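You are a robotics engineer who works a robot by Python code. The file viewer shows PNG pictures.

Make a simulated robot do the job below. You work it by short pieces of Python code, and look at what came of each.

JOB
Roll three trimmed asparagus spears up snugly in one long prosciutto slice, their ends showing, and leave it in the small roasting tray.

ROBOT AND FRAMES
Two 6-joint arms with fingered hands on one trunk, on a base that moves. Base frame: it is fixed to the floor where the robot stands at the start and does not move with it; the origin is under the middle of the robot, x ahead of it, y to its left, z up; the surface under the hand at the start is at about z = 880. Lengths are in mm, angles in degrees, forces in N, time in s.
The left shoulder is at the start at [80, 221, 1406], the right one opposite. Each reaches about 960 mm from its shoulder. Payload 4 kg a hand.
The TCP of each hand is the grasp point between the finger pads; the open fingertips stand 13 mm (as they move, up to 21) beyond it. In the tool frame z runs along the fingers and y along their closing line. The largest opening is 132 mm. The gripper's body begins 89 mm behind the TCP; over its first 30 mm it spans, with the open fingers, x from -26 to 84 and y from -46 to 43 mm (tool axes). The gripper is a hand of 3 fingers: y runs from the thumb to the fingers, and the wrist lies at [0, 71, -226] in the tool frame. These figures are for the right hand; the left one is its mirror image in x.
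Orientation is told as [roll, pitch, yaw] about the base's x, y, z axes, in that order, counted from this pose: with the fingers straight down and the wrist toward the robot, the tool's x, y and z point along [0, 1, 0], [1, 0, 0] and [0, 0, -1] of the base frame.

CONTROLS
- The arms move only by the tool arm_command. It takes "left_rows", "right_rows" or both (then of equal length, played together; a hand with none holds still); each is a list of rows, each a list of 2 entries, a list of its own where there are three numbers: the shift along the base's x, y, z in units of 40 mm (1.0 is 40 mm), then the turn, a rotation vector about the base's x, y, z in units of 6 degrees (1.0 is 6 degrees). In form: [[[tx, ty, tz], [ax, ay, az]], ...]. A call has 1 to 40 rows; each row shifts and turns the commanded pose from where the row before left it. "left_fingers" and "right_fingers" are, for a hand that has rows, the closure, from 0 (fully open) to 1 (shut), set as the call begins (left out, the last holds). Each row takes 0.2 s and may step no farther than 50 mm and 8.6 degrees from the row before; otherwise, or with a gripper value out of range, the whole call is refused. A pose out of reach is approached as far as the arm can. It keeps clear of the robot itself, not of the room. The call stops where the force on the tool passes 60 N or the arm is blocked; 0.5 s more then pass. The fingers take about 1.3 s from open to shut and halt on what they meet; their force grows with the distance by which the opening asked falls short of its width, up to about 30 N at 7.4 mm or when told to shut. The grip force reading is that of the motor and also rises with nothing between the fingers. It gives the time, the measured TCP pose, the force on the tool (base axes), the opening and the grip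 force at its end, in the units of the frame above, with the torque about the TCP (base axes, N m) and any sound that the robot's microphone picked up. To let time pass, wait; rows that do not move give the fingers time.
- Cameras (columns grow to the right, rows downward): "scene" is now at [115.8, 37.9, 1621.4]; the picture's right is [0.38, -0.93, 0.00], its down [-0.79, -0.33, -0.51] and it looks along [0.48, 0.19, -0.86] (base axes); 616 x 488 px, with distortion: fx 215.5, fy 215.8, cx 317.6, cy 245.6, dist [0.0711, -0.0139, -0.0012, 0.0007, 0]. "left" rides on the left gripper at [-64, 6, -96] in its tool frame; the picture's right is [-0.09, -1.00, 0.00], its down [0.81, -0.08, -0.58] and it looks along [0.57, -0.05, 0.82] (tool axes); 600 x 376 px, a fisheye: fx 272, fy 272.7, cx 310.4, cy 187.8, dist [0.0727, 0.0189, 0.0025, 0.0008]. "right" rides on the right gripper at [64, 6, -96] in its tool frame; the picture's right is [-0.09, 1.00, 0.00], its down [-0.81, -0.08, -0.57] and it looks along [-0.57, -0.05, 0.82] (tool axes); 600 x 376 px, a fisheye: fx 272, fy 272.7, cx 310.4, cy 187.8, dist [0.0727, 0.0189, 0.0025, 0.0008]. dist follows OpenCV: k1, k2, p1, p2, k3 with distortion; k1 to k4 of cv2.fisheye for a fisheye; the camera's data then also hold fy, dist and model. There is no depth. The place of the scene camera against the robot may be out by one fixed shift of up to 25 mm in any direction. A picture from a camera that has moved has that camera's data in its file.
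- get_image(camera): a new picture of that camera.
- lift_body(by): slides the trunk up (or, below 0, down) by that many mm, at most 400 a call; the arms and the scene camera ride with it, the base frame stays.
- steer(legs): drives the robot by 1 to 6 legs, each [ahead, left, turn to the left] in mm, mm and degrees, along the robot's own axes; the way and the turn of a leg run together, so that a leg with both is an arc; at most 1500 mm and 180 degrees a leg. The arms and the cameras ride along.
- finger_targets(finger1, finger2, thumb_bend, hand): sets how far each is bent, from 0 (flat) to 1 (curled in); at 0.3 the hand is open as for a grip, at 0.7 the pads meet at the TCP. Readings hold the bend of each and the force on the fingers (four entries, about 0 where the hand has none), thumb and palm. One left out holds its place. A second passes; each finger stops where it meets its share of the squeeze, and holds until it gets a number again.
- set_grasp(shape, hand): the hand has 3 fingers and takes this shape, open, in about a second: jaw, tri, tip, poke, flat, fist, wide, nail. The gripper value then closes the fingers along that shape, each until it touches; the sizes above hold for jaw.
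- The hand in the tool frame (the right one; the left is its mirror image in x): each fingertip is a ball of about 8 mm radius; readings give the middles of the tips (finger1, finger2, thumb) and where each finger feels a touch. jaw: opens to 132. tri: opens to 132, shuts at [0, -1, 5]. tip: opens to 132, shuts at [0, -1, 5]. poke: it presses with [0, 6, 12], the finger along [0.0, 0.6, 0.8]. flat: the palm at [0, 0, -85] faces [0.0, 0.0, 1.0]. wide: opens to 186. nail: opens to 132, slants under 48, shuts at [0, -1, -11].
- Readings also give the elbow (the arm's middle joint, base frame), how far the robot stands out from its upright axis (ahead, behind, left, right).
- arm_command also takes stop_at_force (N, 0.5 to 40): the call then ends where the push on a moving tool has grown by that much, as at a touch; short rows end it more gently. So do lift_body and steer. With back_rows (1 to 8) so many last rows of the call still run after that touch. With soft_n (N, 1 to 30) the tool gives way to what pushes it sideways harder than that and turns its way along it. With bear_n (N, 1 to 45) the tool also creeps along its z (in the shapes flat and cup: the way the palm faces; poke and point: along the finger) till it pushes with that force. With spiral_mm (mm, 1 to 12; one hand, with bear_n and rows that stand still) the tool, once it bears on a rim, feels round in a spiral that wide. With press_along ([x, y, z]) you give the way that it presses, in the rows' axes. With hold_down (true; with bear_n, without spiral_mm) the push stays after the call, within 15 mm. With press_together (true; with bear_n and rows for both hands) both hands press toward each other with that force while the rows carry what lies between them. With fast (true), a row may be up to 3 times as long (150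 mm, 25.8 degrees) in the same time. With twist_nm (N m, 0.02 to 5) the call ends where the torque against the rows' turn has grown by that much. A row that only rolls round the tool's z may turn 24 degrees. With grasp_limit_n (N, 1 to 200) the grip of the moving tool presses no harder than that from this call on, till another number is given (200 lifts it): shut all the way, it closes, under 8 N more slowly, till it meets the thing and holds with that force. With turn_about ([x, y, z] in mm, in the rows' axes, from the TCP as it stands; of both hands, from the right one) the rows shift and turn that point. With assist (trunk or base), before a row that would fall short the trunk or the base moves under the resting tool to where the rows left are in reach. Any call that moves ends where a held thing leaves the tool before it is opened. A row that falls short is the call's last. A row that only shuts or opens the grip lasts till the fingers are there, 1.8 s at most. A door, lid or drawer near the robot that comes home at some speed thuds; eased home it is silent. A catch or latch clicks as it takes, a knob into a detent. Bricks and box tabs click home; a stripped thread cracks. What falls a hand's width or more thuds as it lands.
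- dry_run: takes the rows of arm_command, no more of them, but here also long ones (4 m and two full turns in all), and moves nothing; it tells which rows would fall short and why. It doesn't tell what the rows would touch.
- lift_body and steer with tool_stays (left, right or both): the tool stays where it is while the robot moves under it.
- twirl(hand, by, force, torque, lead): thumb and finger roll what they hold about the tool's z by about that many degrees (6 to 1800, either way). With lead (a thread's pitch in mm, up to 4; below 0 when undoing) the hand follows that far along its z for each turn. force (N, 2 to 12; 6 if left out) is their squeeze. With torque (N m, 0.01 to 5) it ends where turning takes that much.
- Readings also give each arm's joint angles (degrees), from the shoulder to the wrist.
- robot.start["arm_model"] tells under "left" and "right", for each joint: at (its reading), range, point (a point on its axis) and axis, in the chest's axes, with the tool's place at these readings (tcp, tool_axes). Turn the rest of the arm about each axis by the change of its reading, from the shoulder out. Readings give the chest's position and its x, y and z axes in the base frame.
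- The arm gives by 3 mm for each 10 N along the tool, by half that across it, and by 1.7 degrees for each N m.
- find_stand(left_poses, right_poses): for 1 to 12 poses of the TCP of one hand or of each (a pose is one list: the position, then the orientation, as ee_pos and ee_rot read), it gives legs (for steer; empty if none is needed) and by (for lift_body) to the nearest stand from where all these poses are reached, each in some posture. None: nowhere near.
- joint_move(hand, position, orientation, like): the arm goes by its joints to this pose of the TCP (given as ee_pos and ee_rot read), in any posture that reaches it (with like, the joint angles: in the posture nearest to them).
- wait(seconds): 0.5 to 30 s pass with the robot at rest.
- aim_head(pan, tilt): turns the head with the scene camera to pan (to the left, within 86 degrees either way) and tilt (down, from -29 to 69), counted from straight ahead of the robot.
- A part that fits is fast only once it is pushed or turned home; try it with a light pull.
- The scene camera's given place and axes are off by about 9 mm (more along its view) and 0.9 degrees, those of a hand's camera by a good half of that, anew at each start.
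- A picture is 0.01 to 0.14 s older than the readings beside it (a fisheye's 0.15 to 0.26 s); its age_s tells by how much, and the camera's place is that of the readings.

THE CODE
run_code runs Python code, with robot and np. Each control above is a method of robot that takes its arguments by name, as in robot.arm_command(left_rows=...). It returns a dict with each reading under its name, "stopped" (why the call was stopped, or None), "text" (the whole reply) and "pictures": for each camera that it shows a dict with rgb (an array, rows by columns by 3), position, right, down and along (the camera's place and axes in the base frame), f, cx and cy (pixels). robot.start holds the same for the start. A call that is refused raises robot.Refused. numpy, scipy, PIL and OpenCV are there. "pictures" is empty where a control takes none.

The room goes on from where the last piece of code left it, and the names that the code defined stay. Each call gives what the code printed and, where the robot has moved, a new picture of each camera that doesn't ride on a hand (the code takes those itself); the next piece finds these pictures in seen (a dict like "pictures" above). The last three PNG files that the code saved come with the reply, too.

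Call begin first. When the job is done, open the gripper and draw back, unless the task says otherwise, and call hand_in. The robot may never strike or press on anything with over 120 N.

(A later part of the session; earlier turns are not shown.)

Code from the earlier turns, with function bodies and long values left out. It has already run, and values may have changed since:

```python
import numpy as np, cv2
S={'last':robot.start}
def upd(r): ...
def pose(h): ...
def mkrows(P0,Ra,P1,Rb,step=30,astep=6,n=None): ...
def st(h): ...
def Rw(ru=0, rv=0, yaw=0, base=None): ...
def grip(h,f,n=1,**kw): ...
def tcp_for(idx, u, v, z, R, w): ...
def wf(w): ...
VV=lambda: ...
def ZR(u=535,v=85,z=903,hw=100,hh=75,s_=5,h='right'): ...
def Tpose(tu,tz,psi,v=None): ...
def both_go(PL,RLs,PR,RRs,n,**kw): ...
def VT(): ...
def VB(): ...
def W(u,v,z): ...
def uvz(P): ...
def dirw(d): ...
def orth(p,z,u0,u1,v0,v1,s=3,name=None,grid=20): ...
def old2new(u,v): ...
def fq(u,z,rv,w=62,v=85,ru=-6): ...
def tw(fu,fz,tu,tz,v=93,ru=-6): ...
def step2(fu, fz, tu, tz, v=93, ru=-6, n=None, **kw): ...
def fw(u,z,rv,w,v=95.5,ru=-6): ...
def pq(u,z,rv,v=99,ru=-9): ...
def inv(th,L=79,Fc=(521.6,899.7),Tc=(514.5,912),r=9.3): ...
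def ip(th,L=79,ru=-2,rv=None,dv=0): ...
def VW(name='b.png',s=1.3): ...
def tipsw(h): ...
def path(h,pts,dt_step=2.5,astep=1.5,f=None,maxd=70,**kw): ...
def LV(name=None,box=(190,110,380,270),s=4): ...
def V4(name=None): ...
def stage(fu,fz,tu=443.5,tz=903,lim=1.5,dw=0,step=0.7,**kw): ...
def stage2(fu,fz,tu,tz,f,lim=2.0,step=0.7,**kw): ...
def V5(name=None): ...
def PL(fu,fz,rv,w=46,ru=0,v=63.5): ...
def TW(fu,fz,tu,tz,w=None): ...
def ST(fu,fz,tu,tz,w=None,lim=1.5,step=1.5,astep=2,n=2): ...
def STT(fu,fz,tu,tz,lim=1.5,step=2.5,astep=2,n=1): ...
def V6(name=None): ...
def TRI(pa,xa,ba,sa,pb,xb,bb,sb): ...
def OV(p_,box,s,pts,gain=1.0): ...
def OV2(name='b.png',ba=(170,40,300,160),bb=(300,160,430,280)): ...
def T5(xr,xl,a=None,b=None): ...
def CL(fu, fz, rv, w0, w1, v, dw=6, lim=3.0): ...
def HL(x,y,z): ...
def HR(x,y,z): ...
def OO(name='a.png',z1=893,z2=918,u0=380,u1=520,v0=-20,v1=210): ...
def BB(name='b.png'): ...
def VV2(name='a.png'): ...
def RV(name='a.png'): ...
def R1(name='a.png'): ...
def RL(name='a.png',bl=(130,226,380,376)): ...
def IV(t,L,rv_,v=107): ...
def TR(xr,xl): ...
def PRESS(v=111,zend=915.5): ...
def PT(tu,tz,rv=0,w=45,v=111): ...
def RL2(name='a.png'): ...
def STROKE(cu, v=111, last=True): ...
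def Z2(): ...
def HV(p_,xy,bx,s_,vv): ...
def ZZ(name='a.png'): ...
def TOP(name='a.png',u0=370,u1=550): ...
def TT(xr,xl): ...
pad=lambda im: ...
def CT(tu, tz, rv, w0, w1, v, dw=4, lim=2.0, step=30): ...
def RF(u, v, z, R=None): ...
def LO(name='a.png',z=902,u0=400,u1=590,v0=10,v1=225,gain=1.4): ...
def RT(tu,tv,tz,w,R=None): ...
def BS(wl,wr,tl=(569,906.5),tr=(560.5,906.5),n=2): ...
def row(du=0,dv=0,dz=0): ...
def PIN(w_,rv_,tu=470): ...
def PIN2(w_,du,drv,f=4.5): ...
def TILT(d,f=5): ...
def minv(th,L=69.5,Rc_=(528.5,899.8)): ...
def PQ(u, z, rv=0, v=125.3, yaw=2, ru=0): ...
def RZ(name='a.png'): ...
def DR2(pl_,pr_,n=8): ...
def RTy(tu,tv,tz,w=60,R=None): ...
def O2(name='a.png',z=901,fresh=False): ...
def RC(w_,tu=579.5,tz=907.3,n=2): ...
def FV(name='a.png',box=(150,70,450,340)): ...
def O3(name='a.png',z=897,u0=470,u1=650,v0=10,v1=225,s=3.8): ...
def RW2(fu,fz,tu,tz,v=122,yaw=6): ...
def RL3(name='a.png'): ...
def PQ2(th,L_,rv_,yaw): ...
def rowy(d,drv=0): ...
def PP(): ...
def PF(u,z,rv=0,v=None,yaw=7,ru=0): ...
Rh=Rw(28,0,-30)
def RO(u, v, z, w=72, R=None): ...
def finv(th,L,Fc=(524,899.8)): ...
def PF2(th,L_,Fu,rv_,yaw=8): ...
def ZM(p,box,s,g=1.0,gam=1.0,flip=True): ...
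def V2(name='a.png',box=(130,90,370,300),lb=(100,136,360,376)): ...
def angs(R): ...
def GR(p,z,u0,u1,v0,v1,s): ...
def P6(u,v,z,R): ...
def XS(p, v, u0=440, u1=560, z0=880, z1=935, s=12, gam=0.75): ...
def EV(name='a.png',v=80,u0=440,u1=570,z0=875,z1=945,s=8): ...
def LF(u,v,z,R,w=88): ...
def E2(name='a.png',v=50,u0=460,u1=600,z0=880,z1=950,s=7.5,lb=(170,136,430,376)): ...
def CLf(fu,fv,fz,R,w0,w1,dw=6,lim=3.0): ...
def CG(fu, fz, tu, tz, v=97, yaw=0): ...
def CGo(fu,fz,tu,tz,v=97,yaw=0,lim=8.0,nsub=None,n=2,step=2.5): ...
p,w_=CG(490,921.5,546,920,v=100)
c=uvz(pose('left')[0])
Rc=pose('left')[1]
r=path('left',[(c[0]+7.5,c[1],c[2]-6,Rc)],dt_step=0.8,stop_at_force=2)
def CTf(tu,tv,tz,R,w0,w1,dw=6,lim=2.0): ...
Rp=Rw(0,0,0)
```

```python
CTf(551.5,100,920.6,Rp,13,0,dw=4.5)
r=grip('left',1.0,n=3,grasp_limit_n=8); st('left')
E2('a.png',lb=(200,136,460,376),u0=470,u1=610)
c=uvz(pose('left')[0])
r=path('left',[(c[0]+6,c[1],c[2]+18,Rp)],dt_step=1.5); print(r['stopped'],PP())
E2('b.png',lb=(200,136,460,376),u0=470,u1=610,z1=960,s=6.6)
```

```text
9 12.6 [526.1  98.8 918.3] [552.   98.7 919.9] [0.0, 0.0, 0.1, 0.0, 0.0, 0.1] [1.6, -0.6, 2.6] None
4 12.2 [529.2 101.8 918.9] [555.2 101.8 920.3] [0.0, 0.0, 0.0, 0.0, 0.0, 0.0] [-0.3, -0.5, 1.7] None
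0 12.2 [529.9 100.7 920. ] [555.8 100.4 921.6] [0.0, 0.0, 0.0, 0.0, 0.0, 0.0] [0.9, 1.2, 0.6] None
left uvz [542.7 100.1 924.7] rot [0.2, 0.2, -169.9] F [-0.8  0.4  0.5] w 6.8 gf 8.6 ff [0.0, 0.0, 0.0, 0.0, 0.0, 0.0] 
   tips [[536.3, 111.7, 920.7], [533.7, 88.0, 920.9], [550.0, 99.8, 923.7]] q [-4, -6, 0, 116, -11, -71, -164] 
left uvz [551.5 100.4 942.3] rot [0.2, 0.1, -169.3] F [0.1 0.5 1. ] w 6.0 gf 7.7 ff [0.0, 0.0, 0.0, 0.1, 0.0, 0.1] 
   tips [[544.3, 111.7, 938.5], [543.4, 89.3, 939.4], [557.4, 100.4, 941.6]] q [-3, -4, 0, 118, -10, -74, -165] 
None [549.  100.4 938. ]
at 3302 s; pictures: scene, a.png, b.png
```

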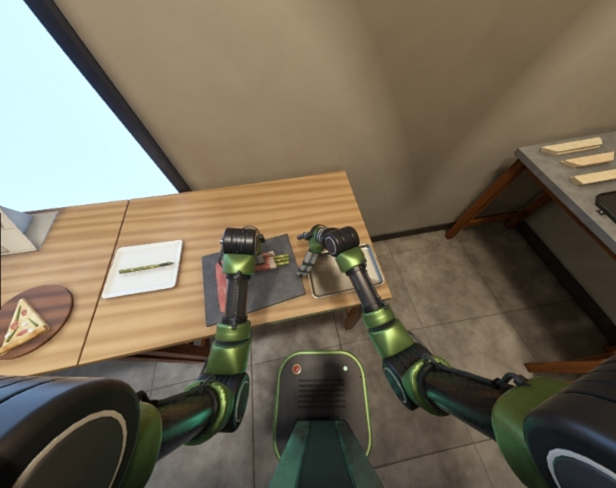

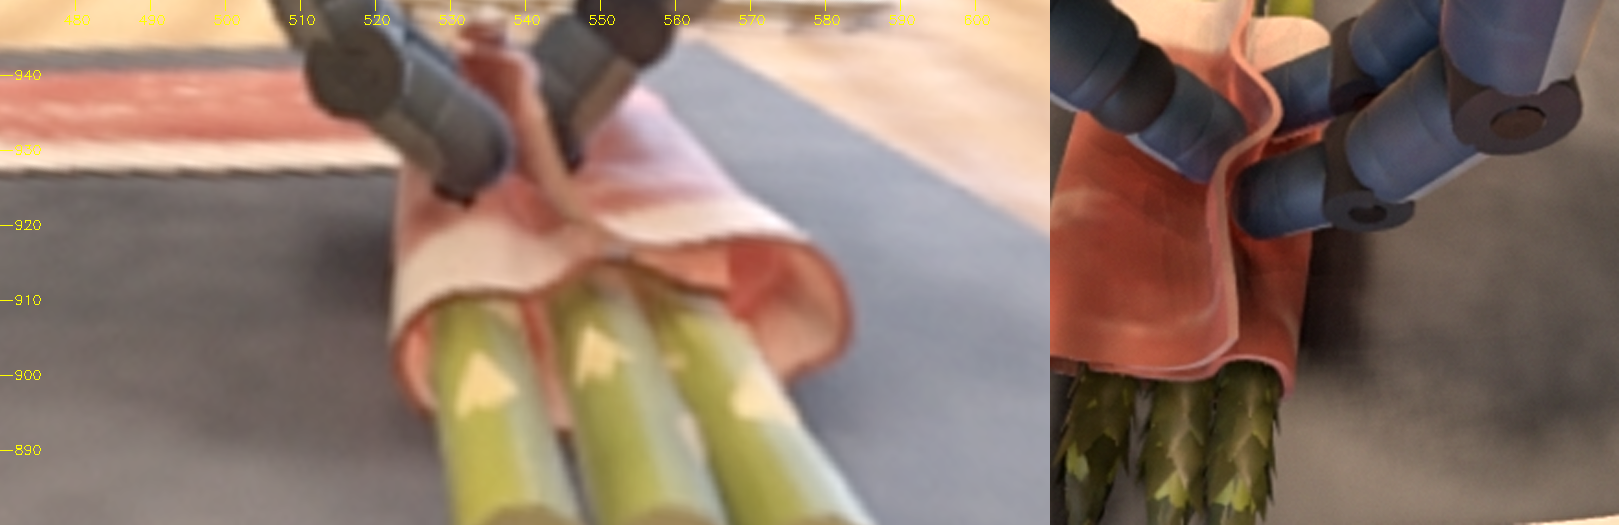

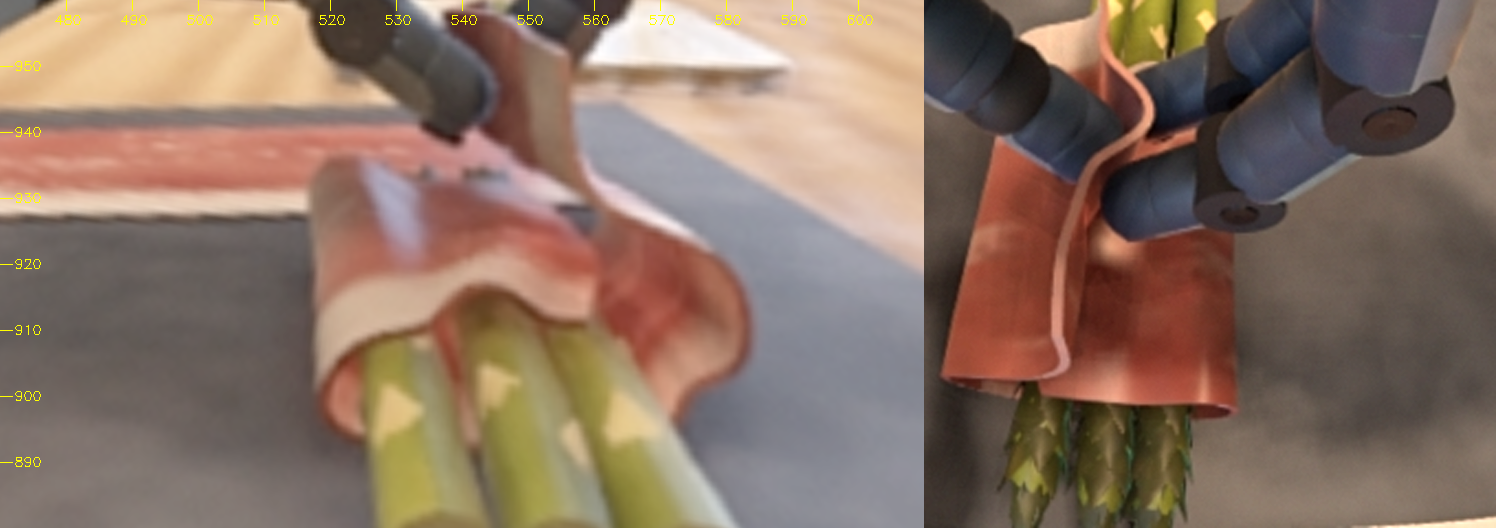

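```python
r=path('left',[PF(556,955,rv=0,v=99,yaw=0),PF(563,968,rv=0,v=99,yaw=0)],dt_step=2); print(r['stopped'],PP())
E2('a.png',lb=(200,136,460,376),u0=480,u1=620,z1=975,s=6)
O3('b.png',z=903,u0=480,u1=620,v0=-30,v1=200,s=3.4)
```

```text
left uvz [565.  100.  970.8] rot [-0.3, 0.2, -169.3] F [-0.4 -0.3 -0.1] w 6.0 gf 7.6 ff [0.0, 0.1, 0.0, 0.1, 0.1, 0.0] 
   tips [[557.7, 111.3, 967.1], [556.8, 88.9, 967.8], [570.9, 100.0, 970.1]] q [-3, -1, 0, 119, -11, -79, -166] 
None [562.5 100.  966.5]
at 3307 s; pictures: scene, a.png, b.png
```

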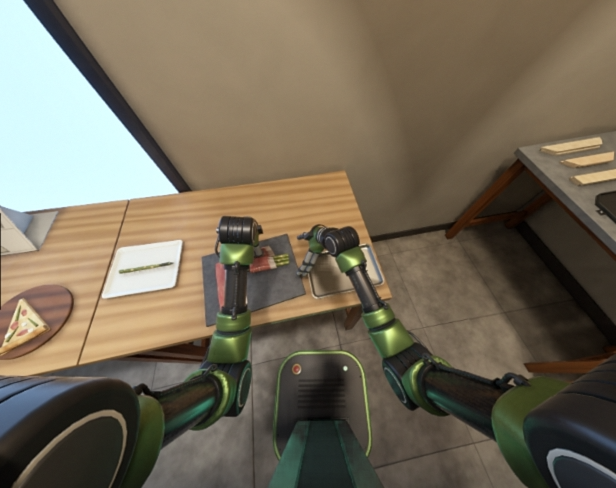

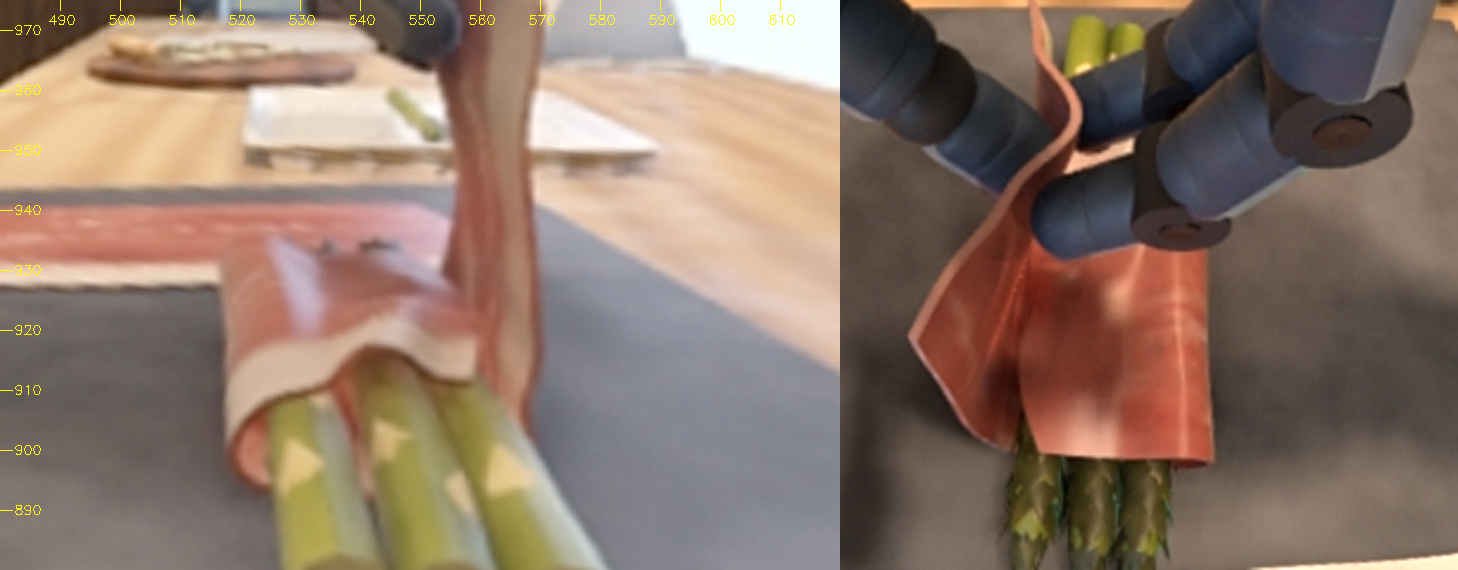

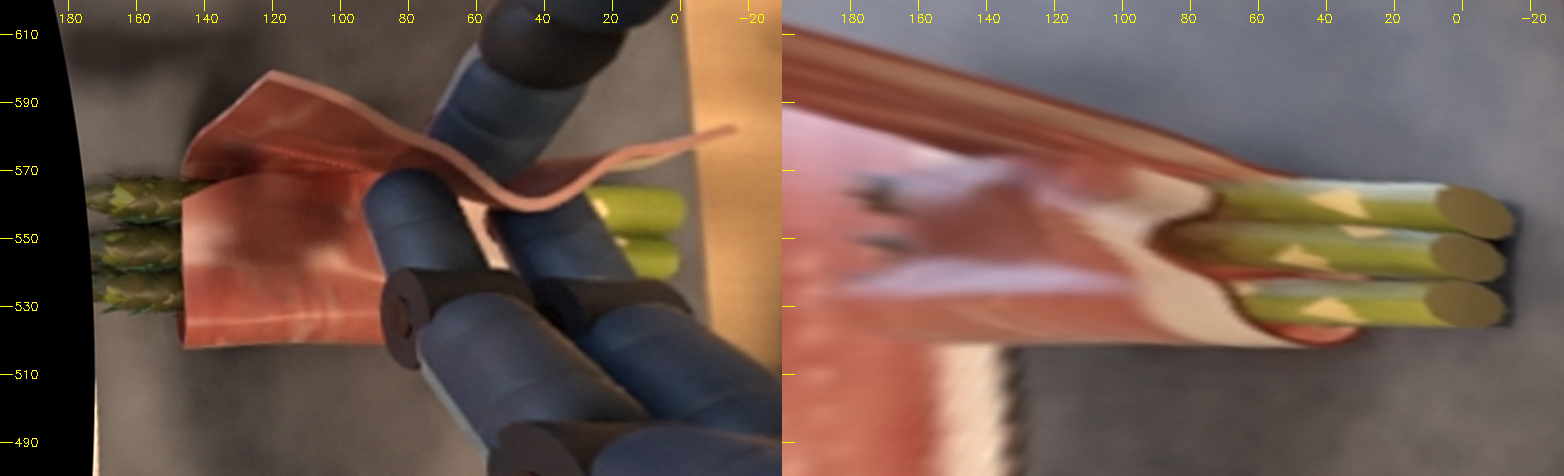

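```python
def PF3(th,L_,Fu,rv_=0,v=99,yaw=0):
    q=finv(th,L_,(Fu,899.6)); return PF(q[0],q[1],rv=rv_,v=v,yaw=yaw)
r=path('left',[PF3(82,80,560.5,4),PF3(70,80,560.5,10)],dt_step=2); print(r['stopped'],PP())
r=path('right',[RO(480,-10,945)],dt_step=8,astep=3,f=wf(72)); print('out of reach' in r['text'])
for i in range(4):
    r=upd(robot.finger_targets(finger1=0.48,finger2=0.62,thumb_bend=0.48,hand='right')); print(r['right_bend'])
    if r['right_bend'][1]>0.61: break
st('right')
r=path('right',[RO(495,35,930),RO(500,62,922)],dt_step=5,astep=3); print('out of reach' in r['text'])
FV('a.png')
```

```text
left uvz [595.3  98.4 967.5] rot [0.1, -10.3, -169.6] F [-0.  -0.1  0.2] w 6.0 gf 8.1 ff [0.0, 0.0, 0.0, 0.0, 0.0, 0.0] 
   tips [[587.6, 109.7, 965.1], [586.7, 87.3, 966.1], [601.0, 98.4, 965.8]] q [0, 10, 0, 107, -6, -88, -168] 
None [592.1  98.4 963.7]
right uvz [521.9 -24.5 955.3] rot [-28.1, 0.2, 160.7] F [-0.1 -0.2 -0.8] w 72.6 gf 0.1 ff [0.1, 0.1, 0.1, 0.0, 0.1, 0.0] 
   tips [[480.0, -9.4, 945.0], [490.4, 8.5, 956.8], [562.3, -45.7, 951.9]] q [-36, 2, 0, 108, -19, -67, -116] 
False
[0.48, 0.53, 0.48]
[0.48, 0.58, 0.48]
[0.48, 0.61, 0.48]
[0.48, 0.62, 0.48]
right uvz [521.9 -24.6 955.2] rot [-28.2, 0.1, 160.7] F [-0.2  0.   0.1] w 74.9 gf 0.0 ff [0.1, 0.0, 0.0, 0.0, 0.1, 0.1] 
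   tips [[480.0, -9.5, 945.0], [509.9, -2.7, 956.5], [562.3, -45.8, 951.7]] q [-36, 2, 0, 108, -19, -67, -116] 
right uvz [543.5  47.4 932.3] rot [-27.8, -0.3, 160.2] F [ 0.6 -0.   0.8] w 74.9 gf 0.0 ff [0.0, 0.1, 0.0, 0.1, 0.0, 0.1] 
   tips [[501.7, 62.8, 922.4], [531.8, 69.3, 933.6], [583.7, 25.8, 928.5]] q [-44, 9, 0, 96, -26, -65, -106] 
False
at 3322 s; pictures: scene, a.png
```

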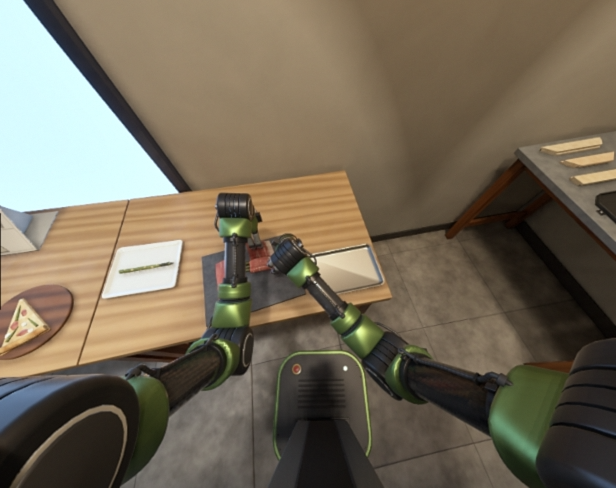

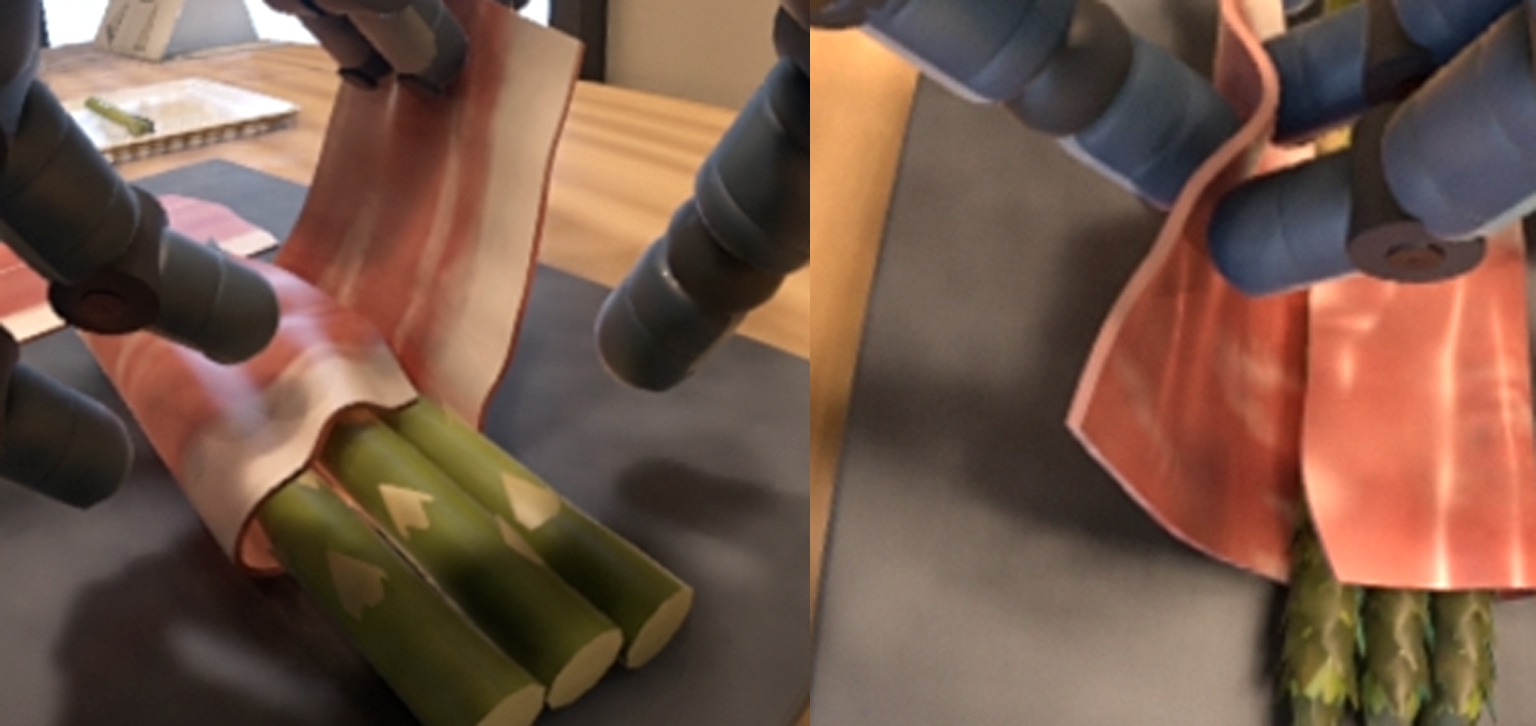

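```python
r=path('right',[RO(509,49,918)],dt_step=3)
r=path('right',[RO(509.5,49,904)],dt_step=1.0,stop_at_force=3); print(r['stopped'])
FV('a.png')
r=path('right',[RO(509,50,915),RO(509,66,915)],dt_step=3)
r=path('right',[RO(509.5,66,904)],dt_step=1.0,stop_at_force=3); print(r['stopped'])
r=path('right',[RO(505,72,915)],dt_step=3)
FV('b.png')
```

```text
right uvz [550.4  34.8 927.5] rot [-28.0, 0.0, 160.8] F [-0.  -0.7 -0.8] w 74.9 gf 0.0 ff [0.0, 0.0, 0.1, 0.1, 0.0, 0.0] 
   tips [[508.5, 49.8, 917.4], [538.4, 56.7, 928.8], [590.8, 13.7, 924.0]] q [-42, 9, 0, 96, -24, -63, -108] 
right uvz [552.7  34.  917. ] rot [-28.1, 0.0, 160.8] F [-0.9 -0.2  3.5] w 74.9 gf 0.0 ff [0.0, 0.1, 0.0, 0.0, 0.0, 0.1] 
   tips [[510.9, 49.0, 906.9], [540.8, 55.8, 918.3], [593.2, 12.8, 913.5]] q [-42, 9, 0, 94, -25, -61, -107] 
None
right uvz [550.9  49.6 921.5] rot [-27.7, 0.1, 160.4] F [-0.1 -0.3 -0.5] w 74.9 gf 0.0 ff [0.0, 0.1, 0.1, 0.0, 0.0, 0.1] 
   tips [[509.2, 64.8, 911.3], [539.1, 71.5, 922.7], [591.2, 28.1, 918.0]] q [-44, 10, 0, 93, -26, -63, -105] 
right uvz [551.9  52.8 915.2] rot [-28.1, -0.1, 160.3] F [-0.4 -1.6  2. ] w 74.9 gf 0.0 ff [0.0, 0.0, 0.0, 0.0, 0.0, 0.1] 
   tips [[510.2, 68.1, 905.1], [540.2, 74.7, 916.5], [592.2, 31.3, 911.6]] q [-44, 10, 0, 92, -26, -62, -104] 
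None
right uvz [548.2  56.  925.5] rot [-27.9, -0.1, 160.3] F [-0.8 -0.4  0.3] w 74.9 gf 0.0 ff [0.1, 0.0, 0.0, 0.1, 0.0, 0.0] 
   tips [[506.4, 71.3, 915.5], [536.4, 77.9, 926.8], [588.4, 34.5, 921.9]] q [-45, 10, 0, 93, -27, -64, -104]
at 3333 s; pictures: scene, a.png, b.png
```

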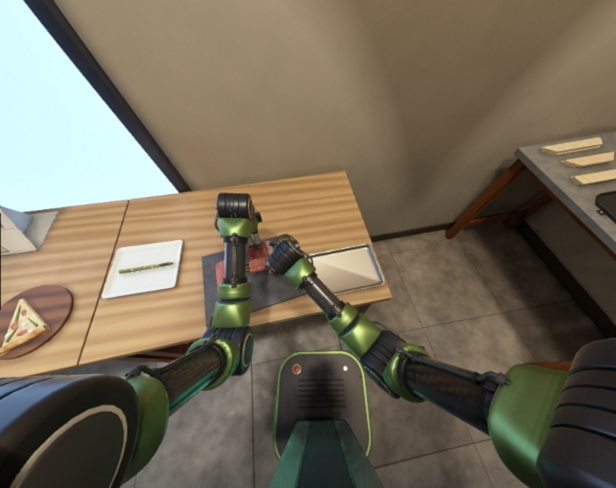

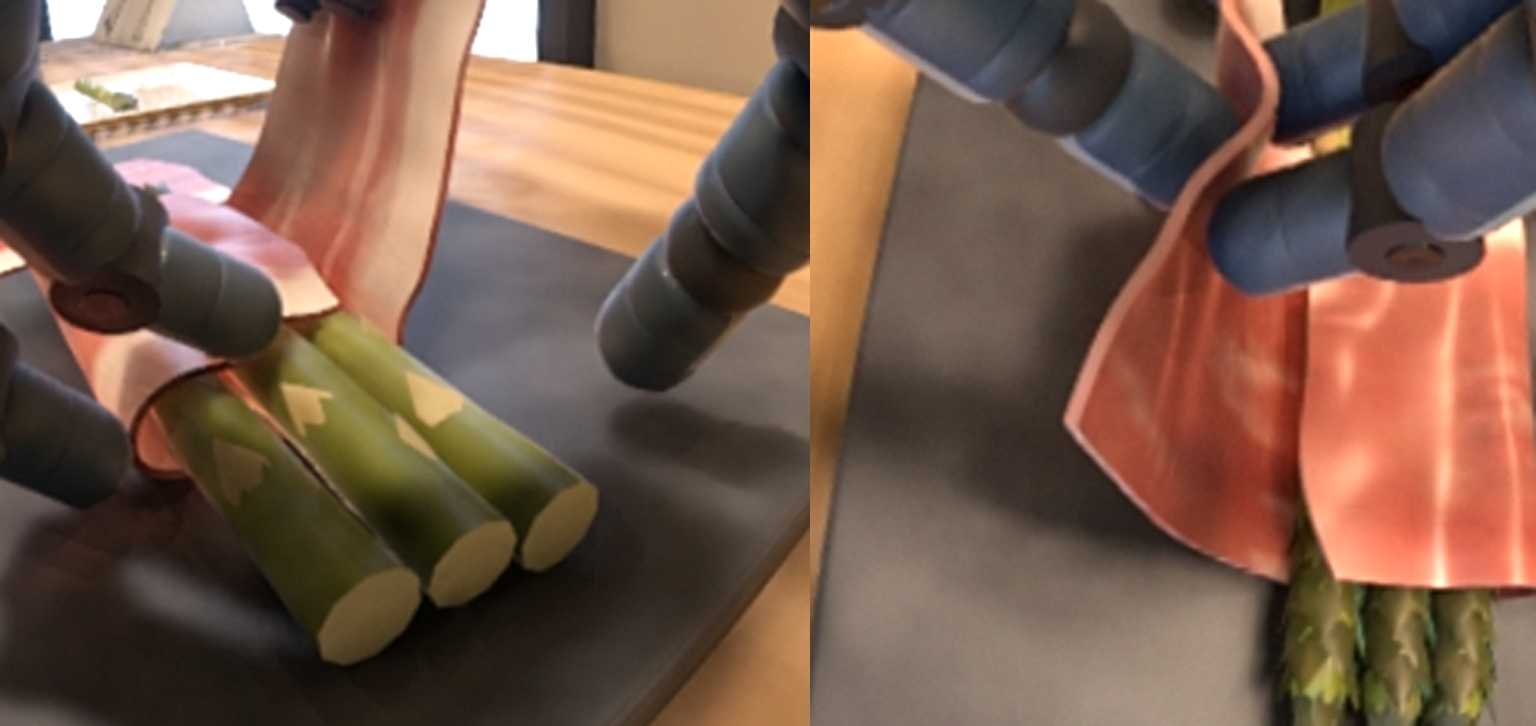

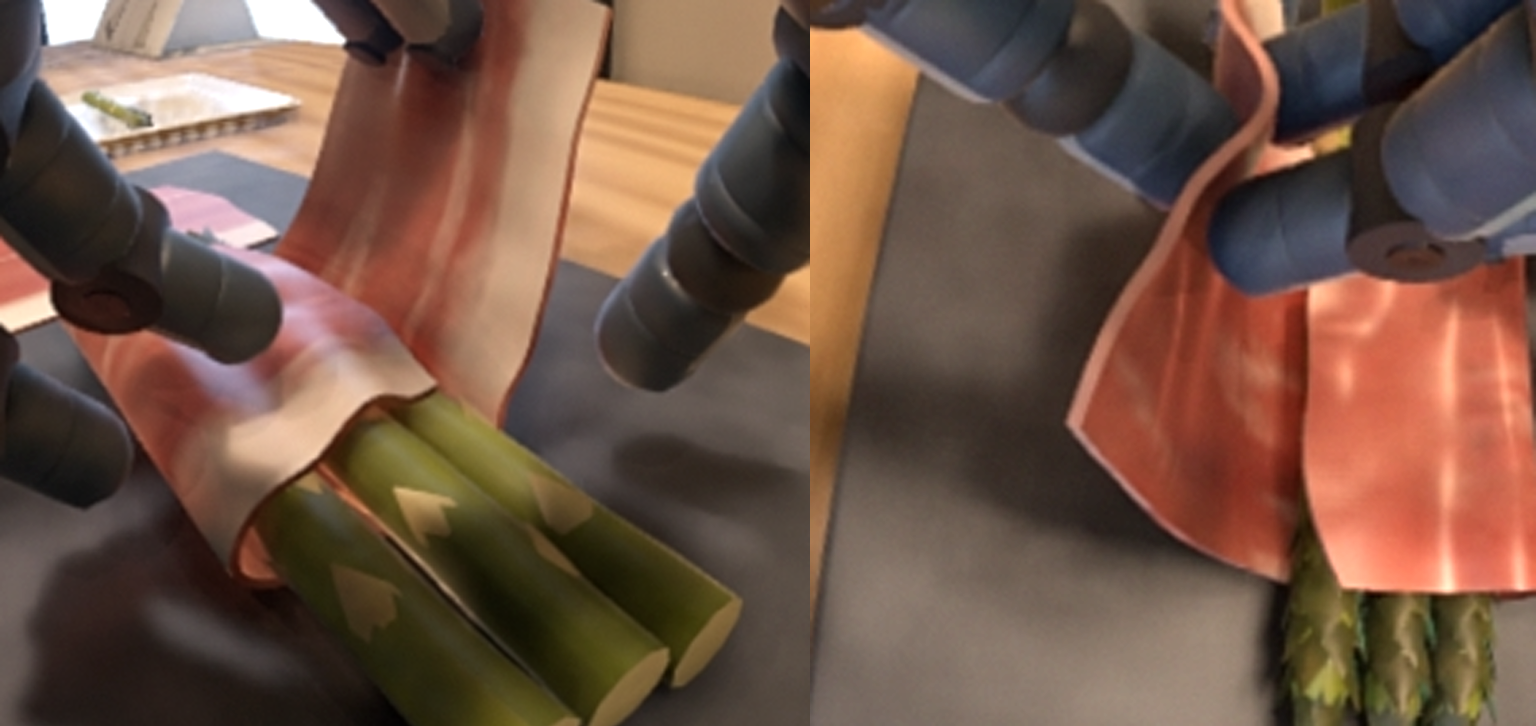

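```python
r=path('right',[RO(495,75,910.5)],dt_step=2.5)
r=path('left',[PF3(70,91,551,10)],dt_step=1.2); print(r['stopped'],PP())
FV('a.png')
O3('b.png',z=907,u0=480,u1=620,v0=-30,v1=200,s=3.4)
```

```text
right uvz [536.8  60.9 918.6] rot [-28.1, 0.3, 160.8] F [ 0.5 -0.9 -0.5] w 74.9 gf 0.1 ff [0.0, 0.1, 0.0, 0.0, 0.0, 0.0] 
   tips [[494.9, 75.8, 908.2], [524.8, 82.7, 919.8], [577.2, 39.7, 915.3]] q [-46, 9, 0, 94, -28, -63, -103] 
left uvz [589.4 100.9 977.7] rot [0.0, -9.9, -169.7] F [-0.5  0.2  0. ] w 6.0 gf 8.5 ff [0.1, 0.0, 0.0, 0.1, 0.0, 0.1] 
   tips [[581.7, 112.3, 975.3], [580.7, 89.9, 976.3], [595.0, 100.9, 976.0]] q [0, 9, 0, 109, -7, -89, -169] 
None [586.2 101.  973.9]
at 3338 s; pictures: scene, a.png, b.png
```

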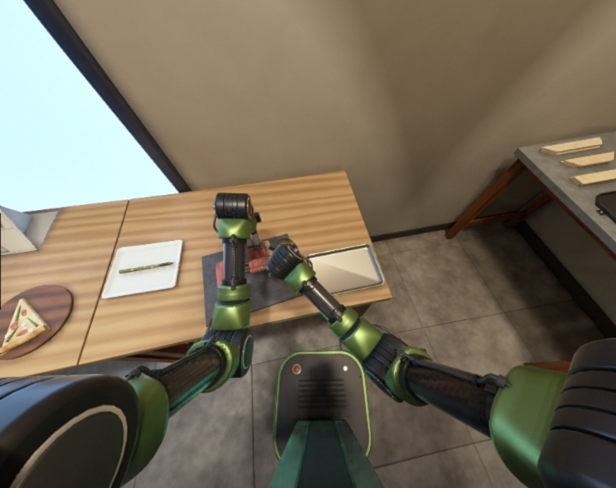

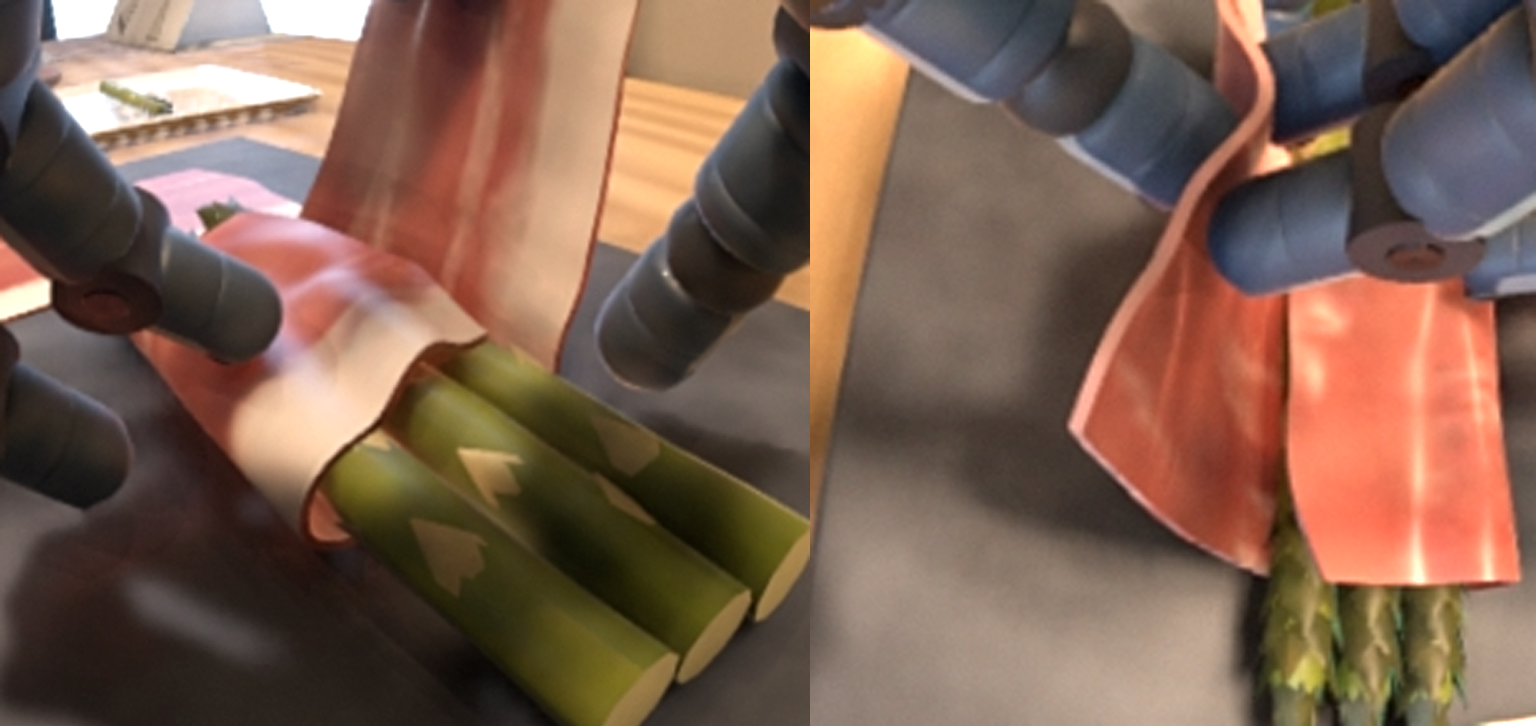

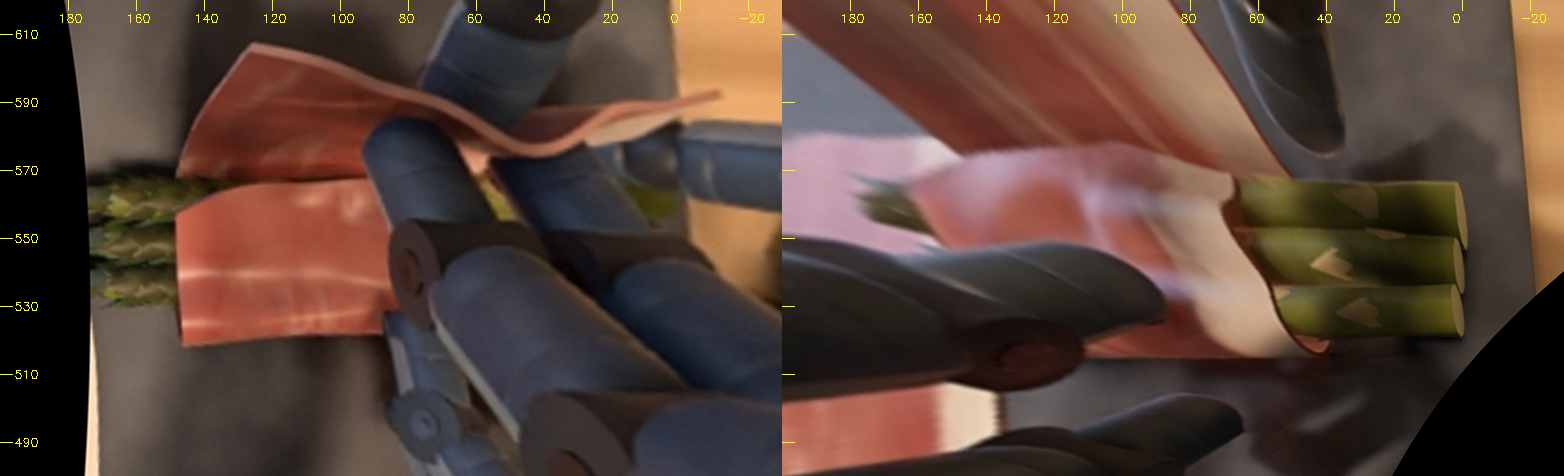

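```python
r=path('left',[PF3(70,86,559,10)],dt_step=1.5); print(r['stopped'],PP())
r=path('right',[RO(495,75,915)],dt_step=2.5)
for i in range(4):
    r=upd(robot.finger_targets(finger1=0.38,hand='right')); print(r['right_bend'])
    if r['right_bend'][0]<0.39: break
def RI(u,v,z,R=None):
    R=Rh if R is None else R
    t=np.array(S['last']['right_fingertips'][1]); return (*uvz(W(u,v,z)-R@t),R)
st('right')
r=path('right',[RI(552,86,927)],dt_step=3); print('out of reach' in r['text'])
r=path('right',[RI(552,86,914)],dt_step=1.0,stop_at_force=2.0); print(r['stopped'])
FV('a.png')
```

```text
left uvz [597.   97.3 970.2] rot [0.0, -10.0, -169.7] F [ 0.1  0.6 -0.3] w 6.0 gf 7.9 ff [0.1, 0.0, 0.1, 0.0, 0.0, 0.0] 
   tips [[589.3, 108.6, 967.8], [588.4, 86.2, 968.8], [602.7, 97.3, 968.5]] q [-1, 10, 0, 107, -7, -88, -168] 
None [593.8  97.3 966.4]
right uvz [537.5  59.4 927.6] rot [-28.0, 0.1, 160.4] F [-0.3 -0.4 -0.5] w 74.9 gf 0.0 ff [0.1, 0.0, 0.0, 0.1, 0.0, 0.1] 
   tips [[495.7, 74.6, 917.4], [525.7, 81.3, 928.8], [577.8, 38.0, 924.1]] q [-46, 9, 0, 95, -28, -64, -103] 
[0.41, 0.62, 0.48]
[0.38, 0.62, 0.48]
right uvz [537.4  59.2 927.6] rot [-28.0, 0.1, 160.4] F [-1.   0.4 -0.5] w 91.2 gf 0.1 ff [0.0, 0.0, 0.1, 0.1, 0.0, 0.0] 
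   tips [[480.7, 82.3, 915.7], [525.6, 81.1, 928.8], [577.7, 37.8, 924.1]] q [-46, 9, 0, 95, -28, -64, -103] 
right uvz [563.9  64.1 924.2] rot [-28.0, 0.1, 160.4] F [-0.5  0.1  0. ] w 91.2 gf 0.1 ff [0.0, 0.1, 0.0, 0.1, 0.1, 0.1] 
   tips [[507.2, 87.1, 912.3], [552.1, 86.0, 925.4], [604.2, 42.6, 920.7]] q [-45, 13, 0, 90, -27, -62, -104] 
False
right uvz [564.4  65.6 917.3] rot [-28.0, 0.0, 160.4] F [0.3 0.6 1.1] w 91.2 gf 0.0 ff [0.0, 0.0, 0.1, 0.0, 0.0, 0.1] 
   tips [[507.7, 88.7, 905.5], [553.6, 86.7, 918.6], [604.7, 44.2, 913.8]] q [-45, 13, 0, 88, -27, -61, -103] STOP stopped in row 11 (right hand): the force on the tool changed by as much as was asked; the commanded pose now lies on the row's line, as far along as the tool got
stopped in row 11 (right hand): the force on the tool changed by as much as was asked; the commanded pose now lies on the row's line, as far along as the tool got
at 3348 s; pictures: scene, a.png
```

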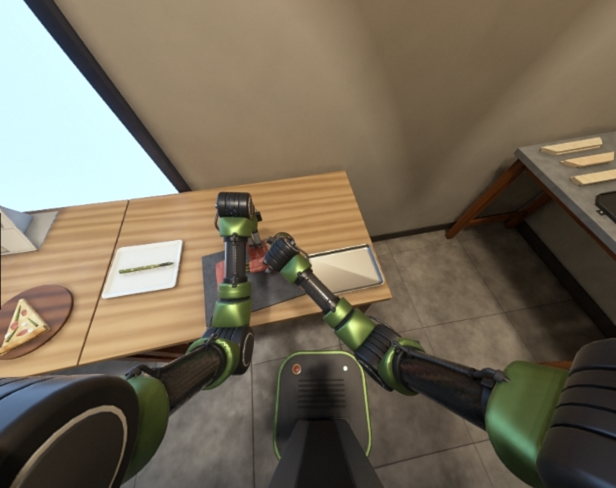

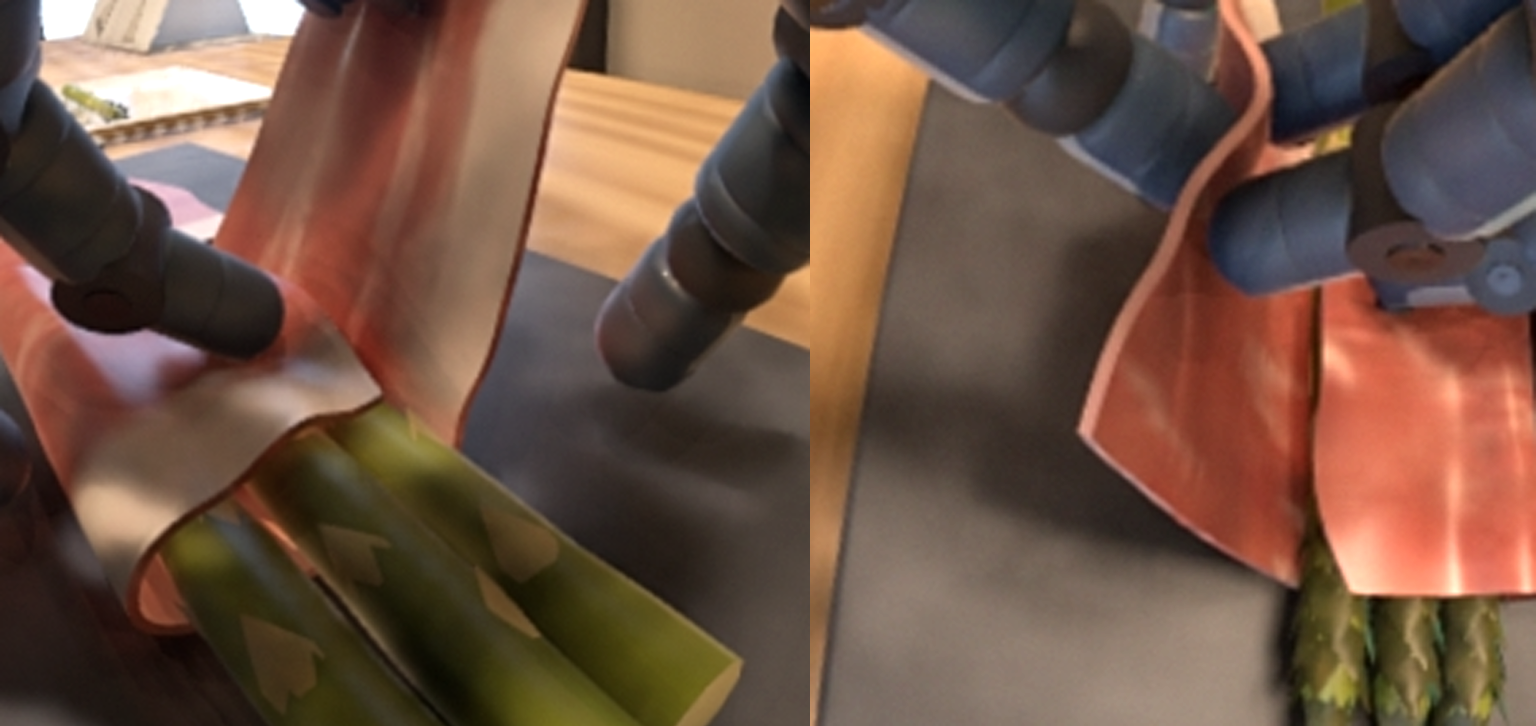

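```python
def BOTH(pl,pr,n=14,**kw):
    a0,Ra=pose('left'); b0,Rb=pose('right')
    L=mkrows(a0,Ra,W(*pl[:3]),pl[3],n=n); Rr=mkrows(b0,Rb,W(*pr[:3]),pr[3],n=n)
    r=upd(robot.arm_command(left_rows=L,right_rows=Rr,**kw)); st('left'); st('right'); print(r['stopped'],'out of reach' in r['text']); return r
r=BOTH(PF3(70,91,553,10),RI(541,86.5,917.3),n=10)
FV('a.png')
r=BOTH(PF3(70,97,547,10),RI(529,86.5,917.3),n=10)
FV('b.png')
O3('c.png',z=907,u0=480,u1=620,v0=-30,v1=200,s=3.4)
```

```text
left uvz [591.4 100.2 976.5] rot [0.0, -9.9, -169.7] F [-0.9 -0.2 -1.7] w 6.0 gf 7.9 ff [0.0, 0.0, 0.0, 0.1, 0.0, 0.0] 
   tips [[583.8, 111.5, 974.1], [582.8, 89.1, 975.1], [597.1, 100.1, 974.8]] q [0, 10, 0, 109, -6, -89, -169] 
right uvz [551.6  64.9 916.8] rot [-28.2, -0.5, 160.8] F [-0.5  1.   6.3] w 91.2 gf 0.7 ff [0.1, 1.2, 0.1, 0.0, 0.0, 0.0] 
   tips [[494.7, 87.7, 905.5], [540.6, 85.8, 918.2], [592.0, 43.8, 912.9]] q [-45, 11, 0, 90, -26, -62, -103] 
None False
left uvz [586.1  98.  983.5] rot [-0.1, -10.0, -169.1] F [ 0.2  0.7 -1.5] w 6.0 gf 7.8 ff [0.0, 0.0, 0.0, 0.1, 0.1, 0.0] 
   tips [[578.3, 109.2, 981.1], [577.6, 86.8, 982.0], [591.7, 98.0, 981.8]] q [-1, 10, 0, 110, -7, -90, -168] 
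right uvz [538.3  63.1 917.1] rot [-28.0, 0.3, 160.5] F [-1.7 -0.3  7. ] w 91.2 gf 0.6 ff [0.1, 0.2, 0.0, 0.2, 0.1, 0.0] 
   tips [[481.6, 86.0, 905.0], [525.4, 85.0, 916.9], [578.6, 41.7, 913.8]] q [-46, 10, 0, 92, -28, -63, -102] 
None False
at 3356 s; pictures: scene, a.png, b.png, c.png
```

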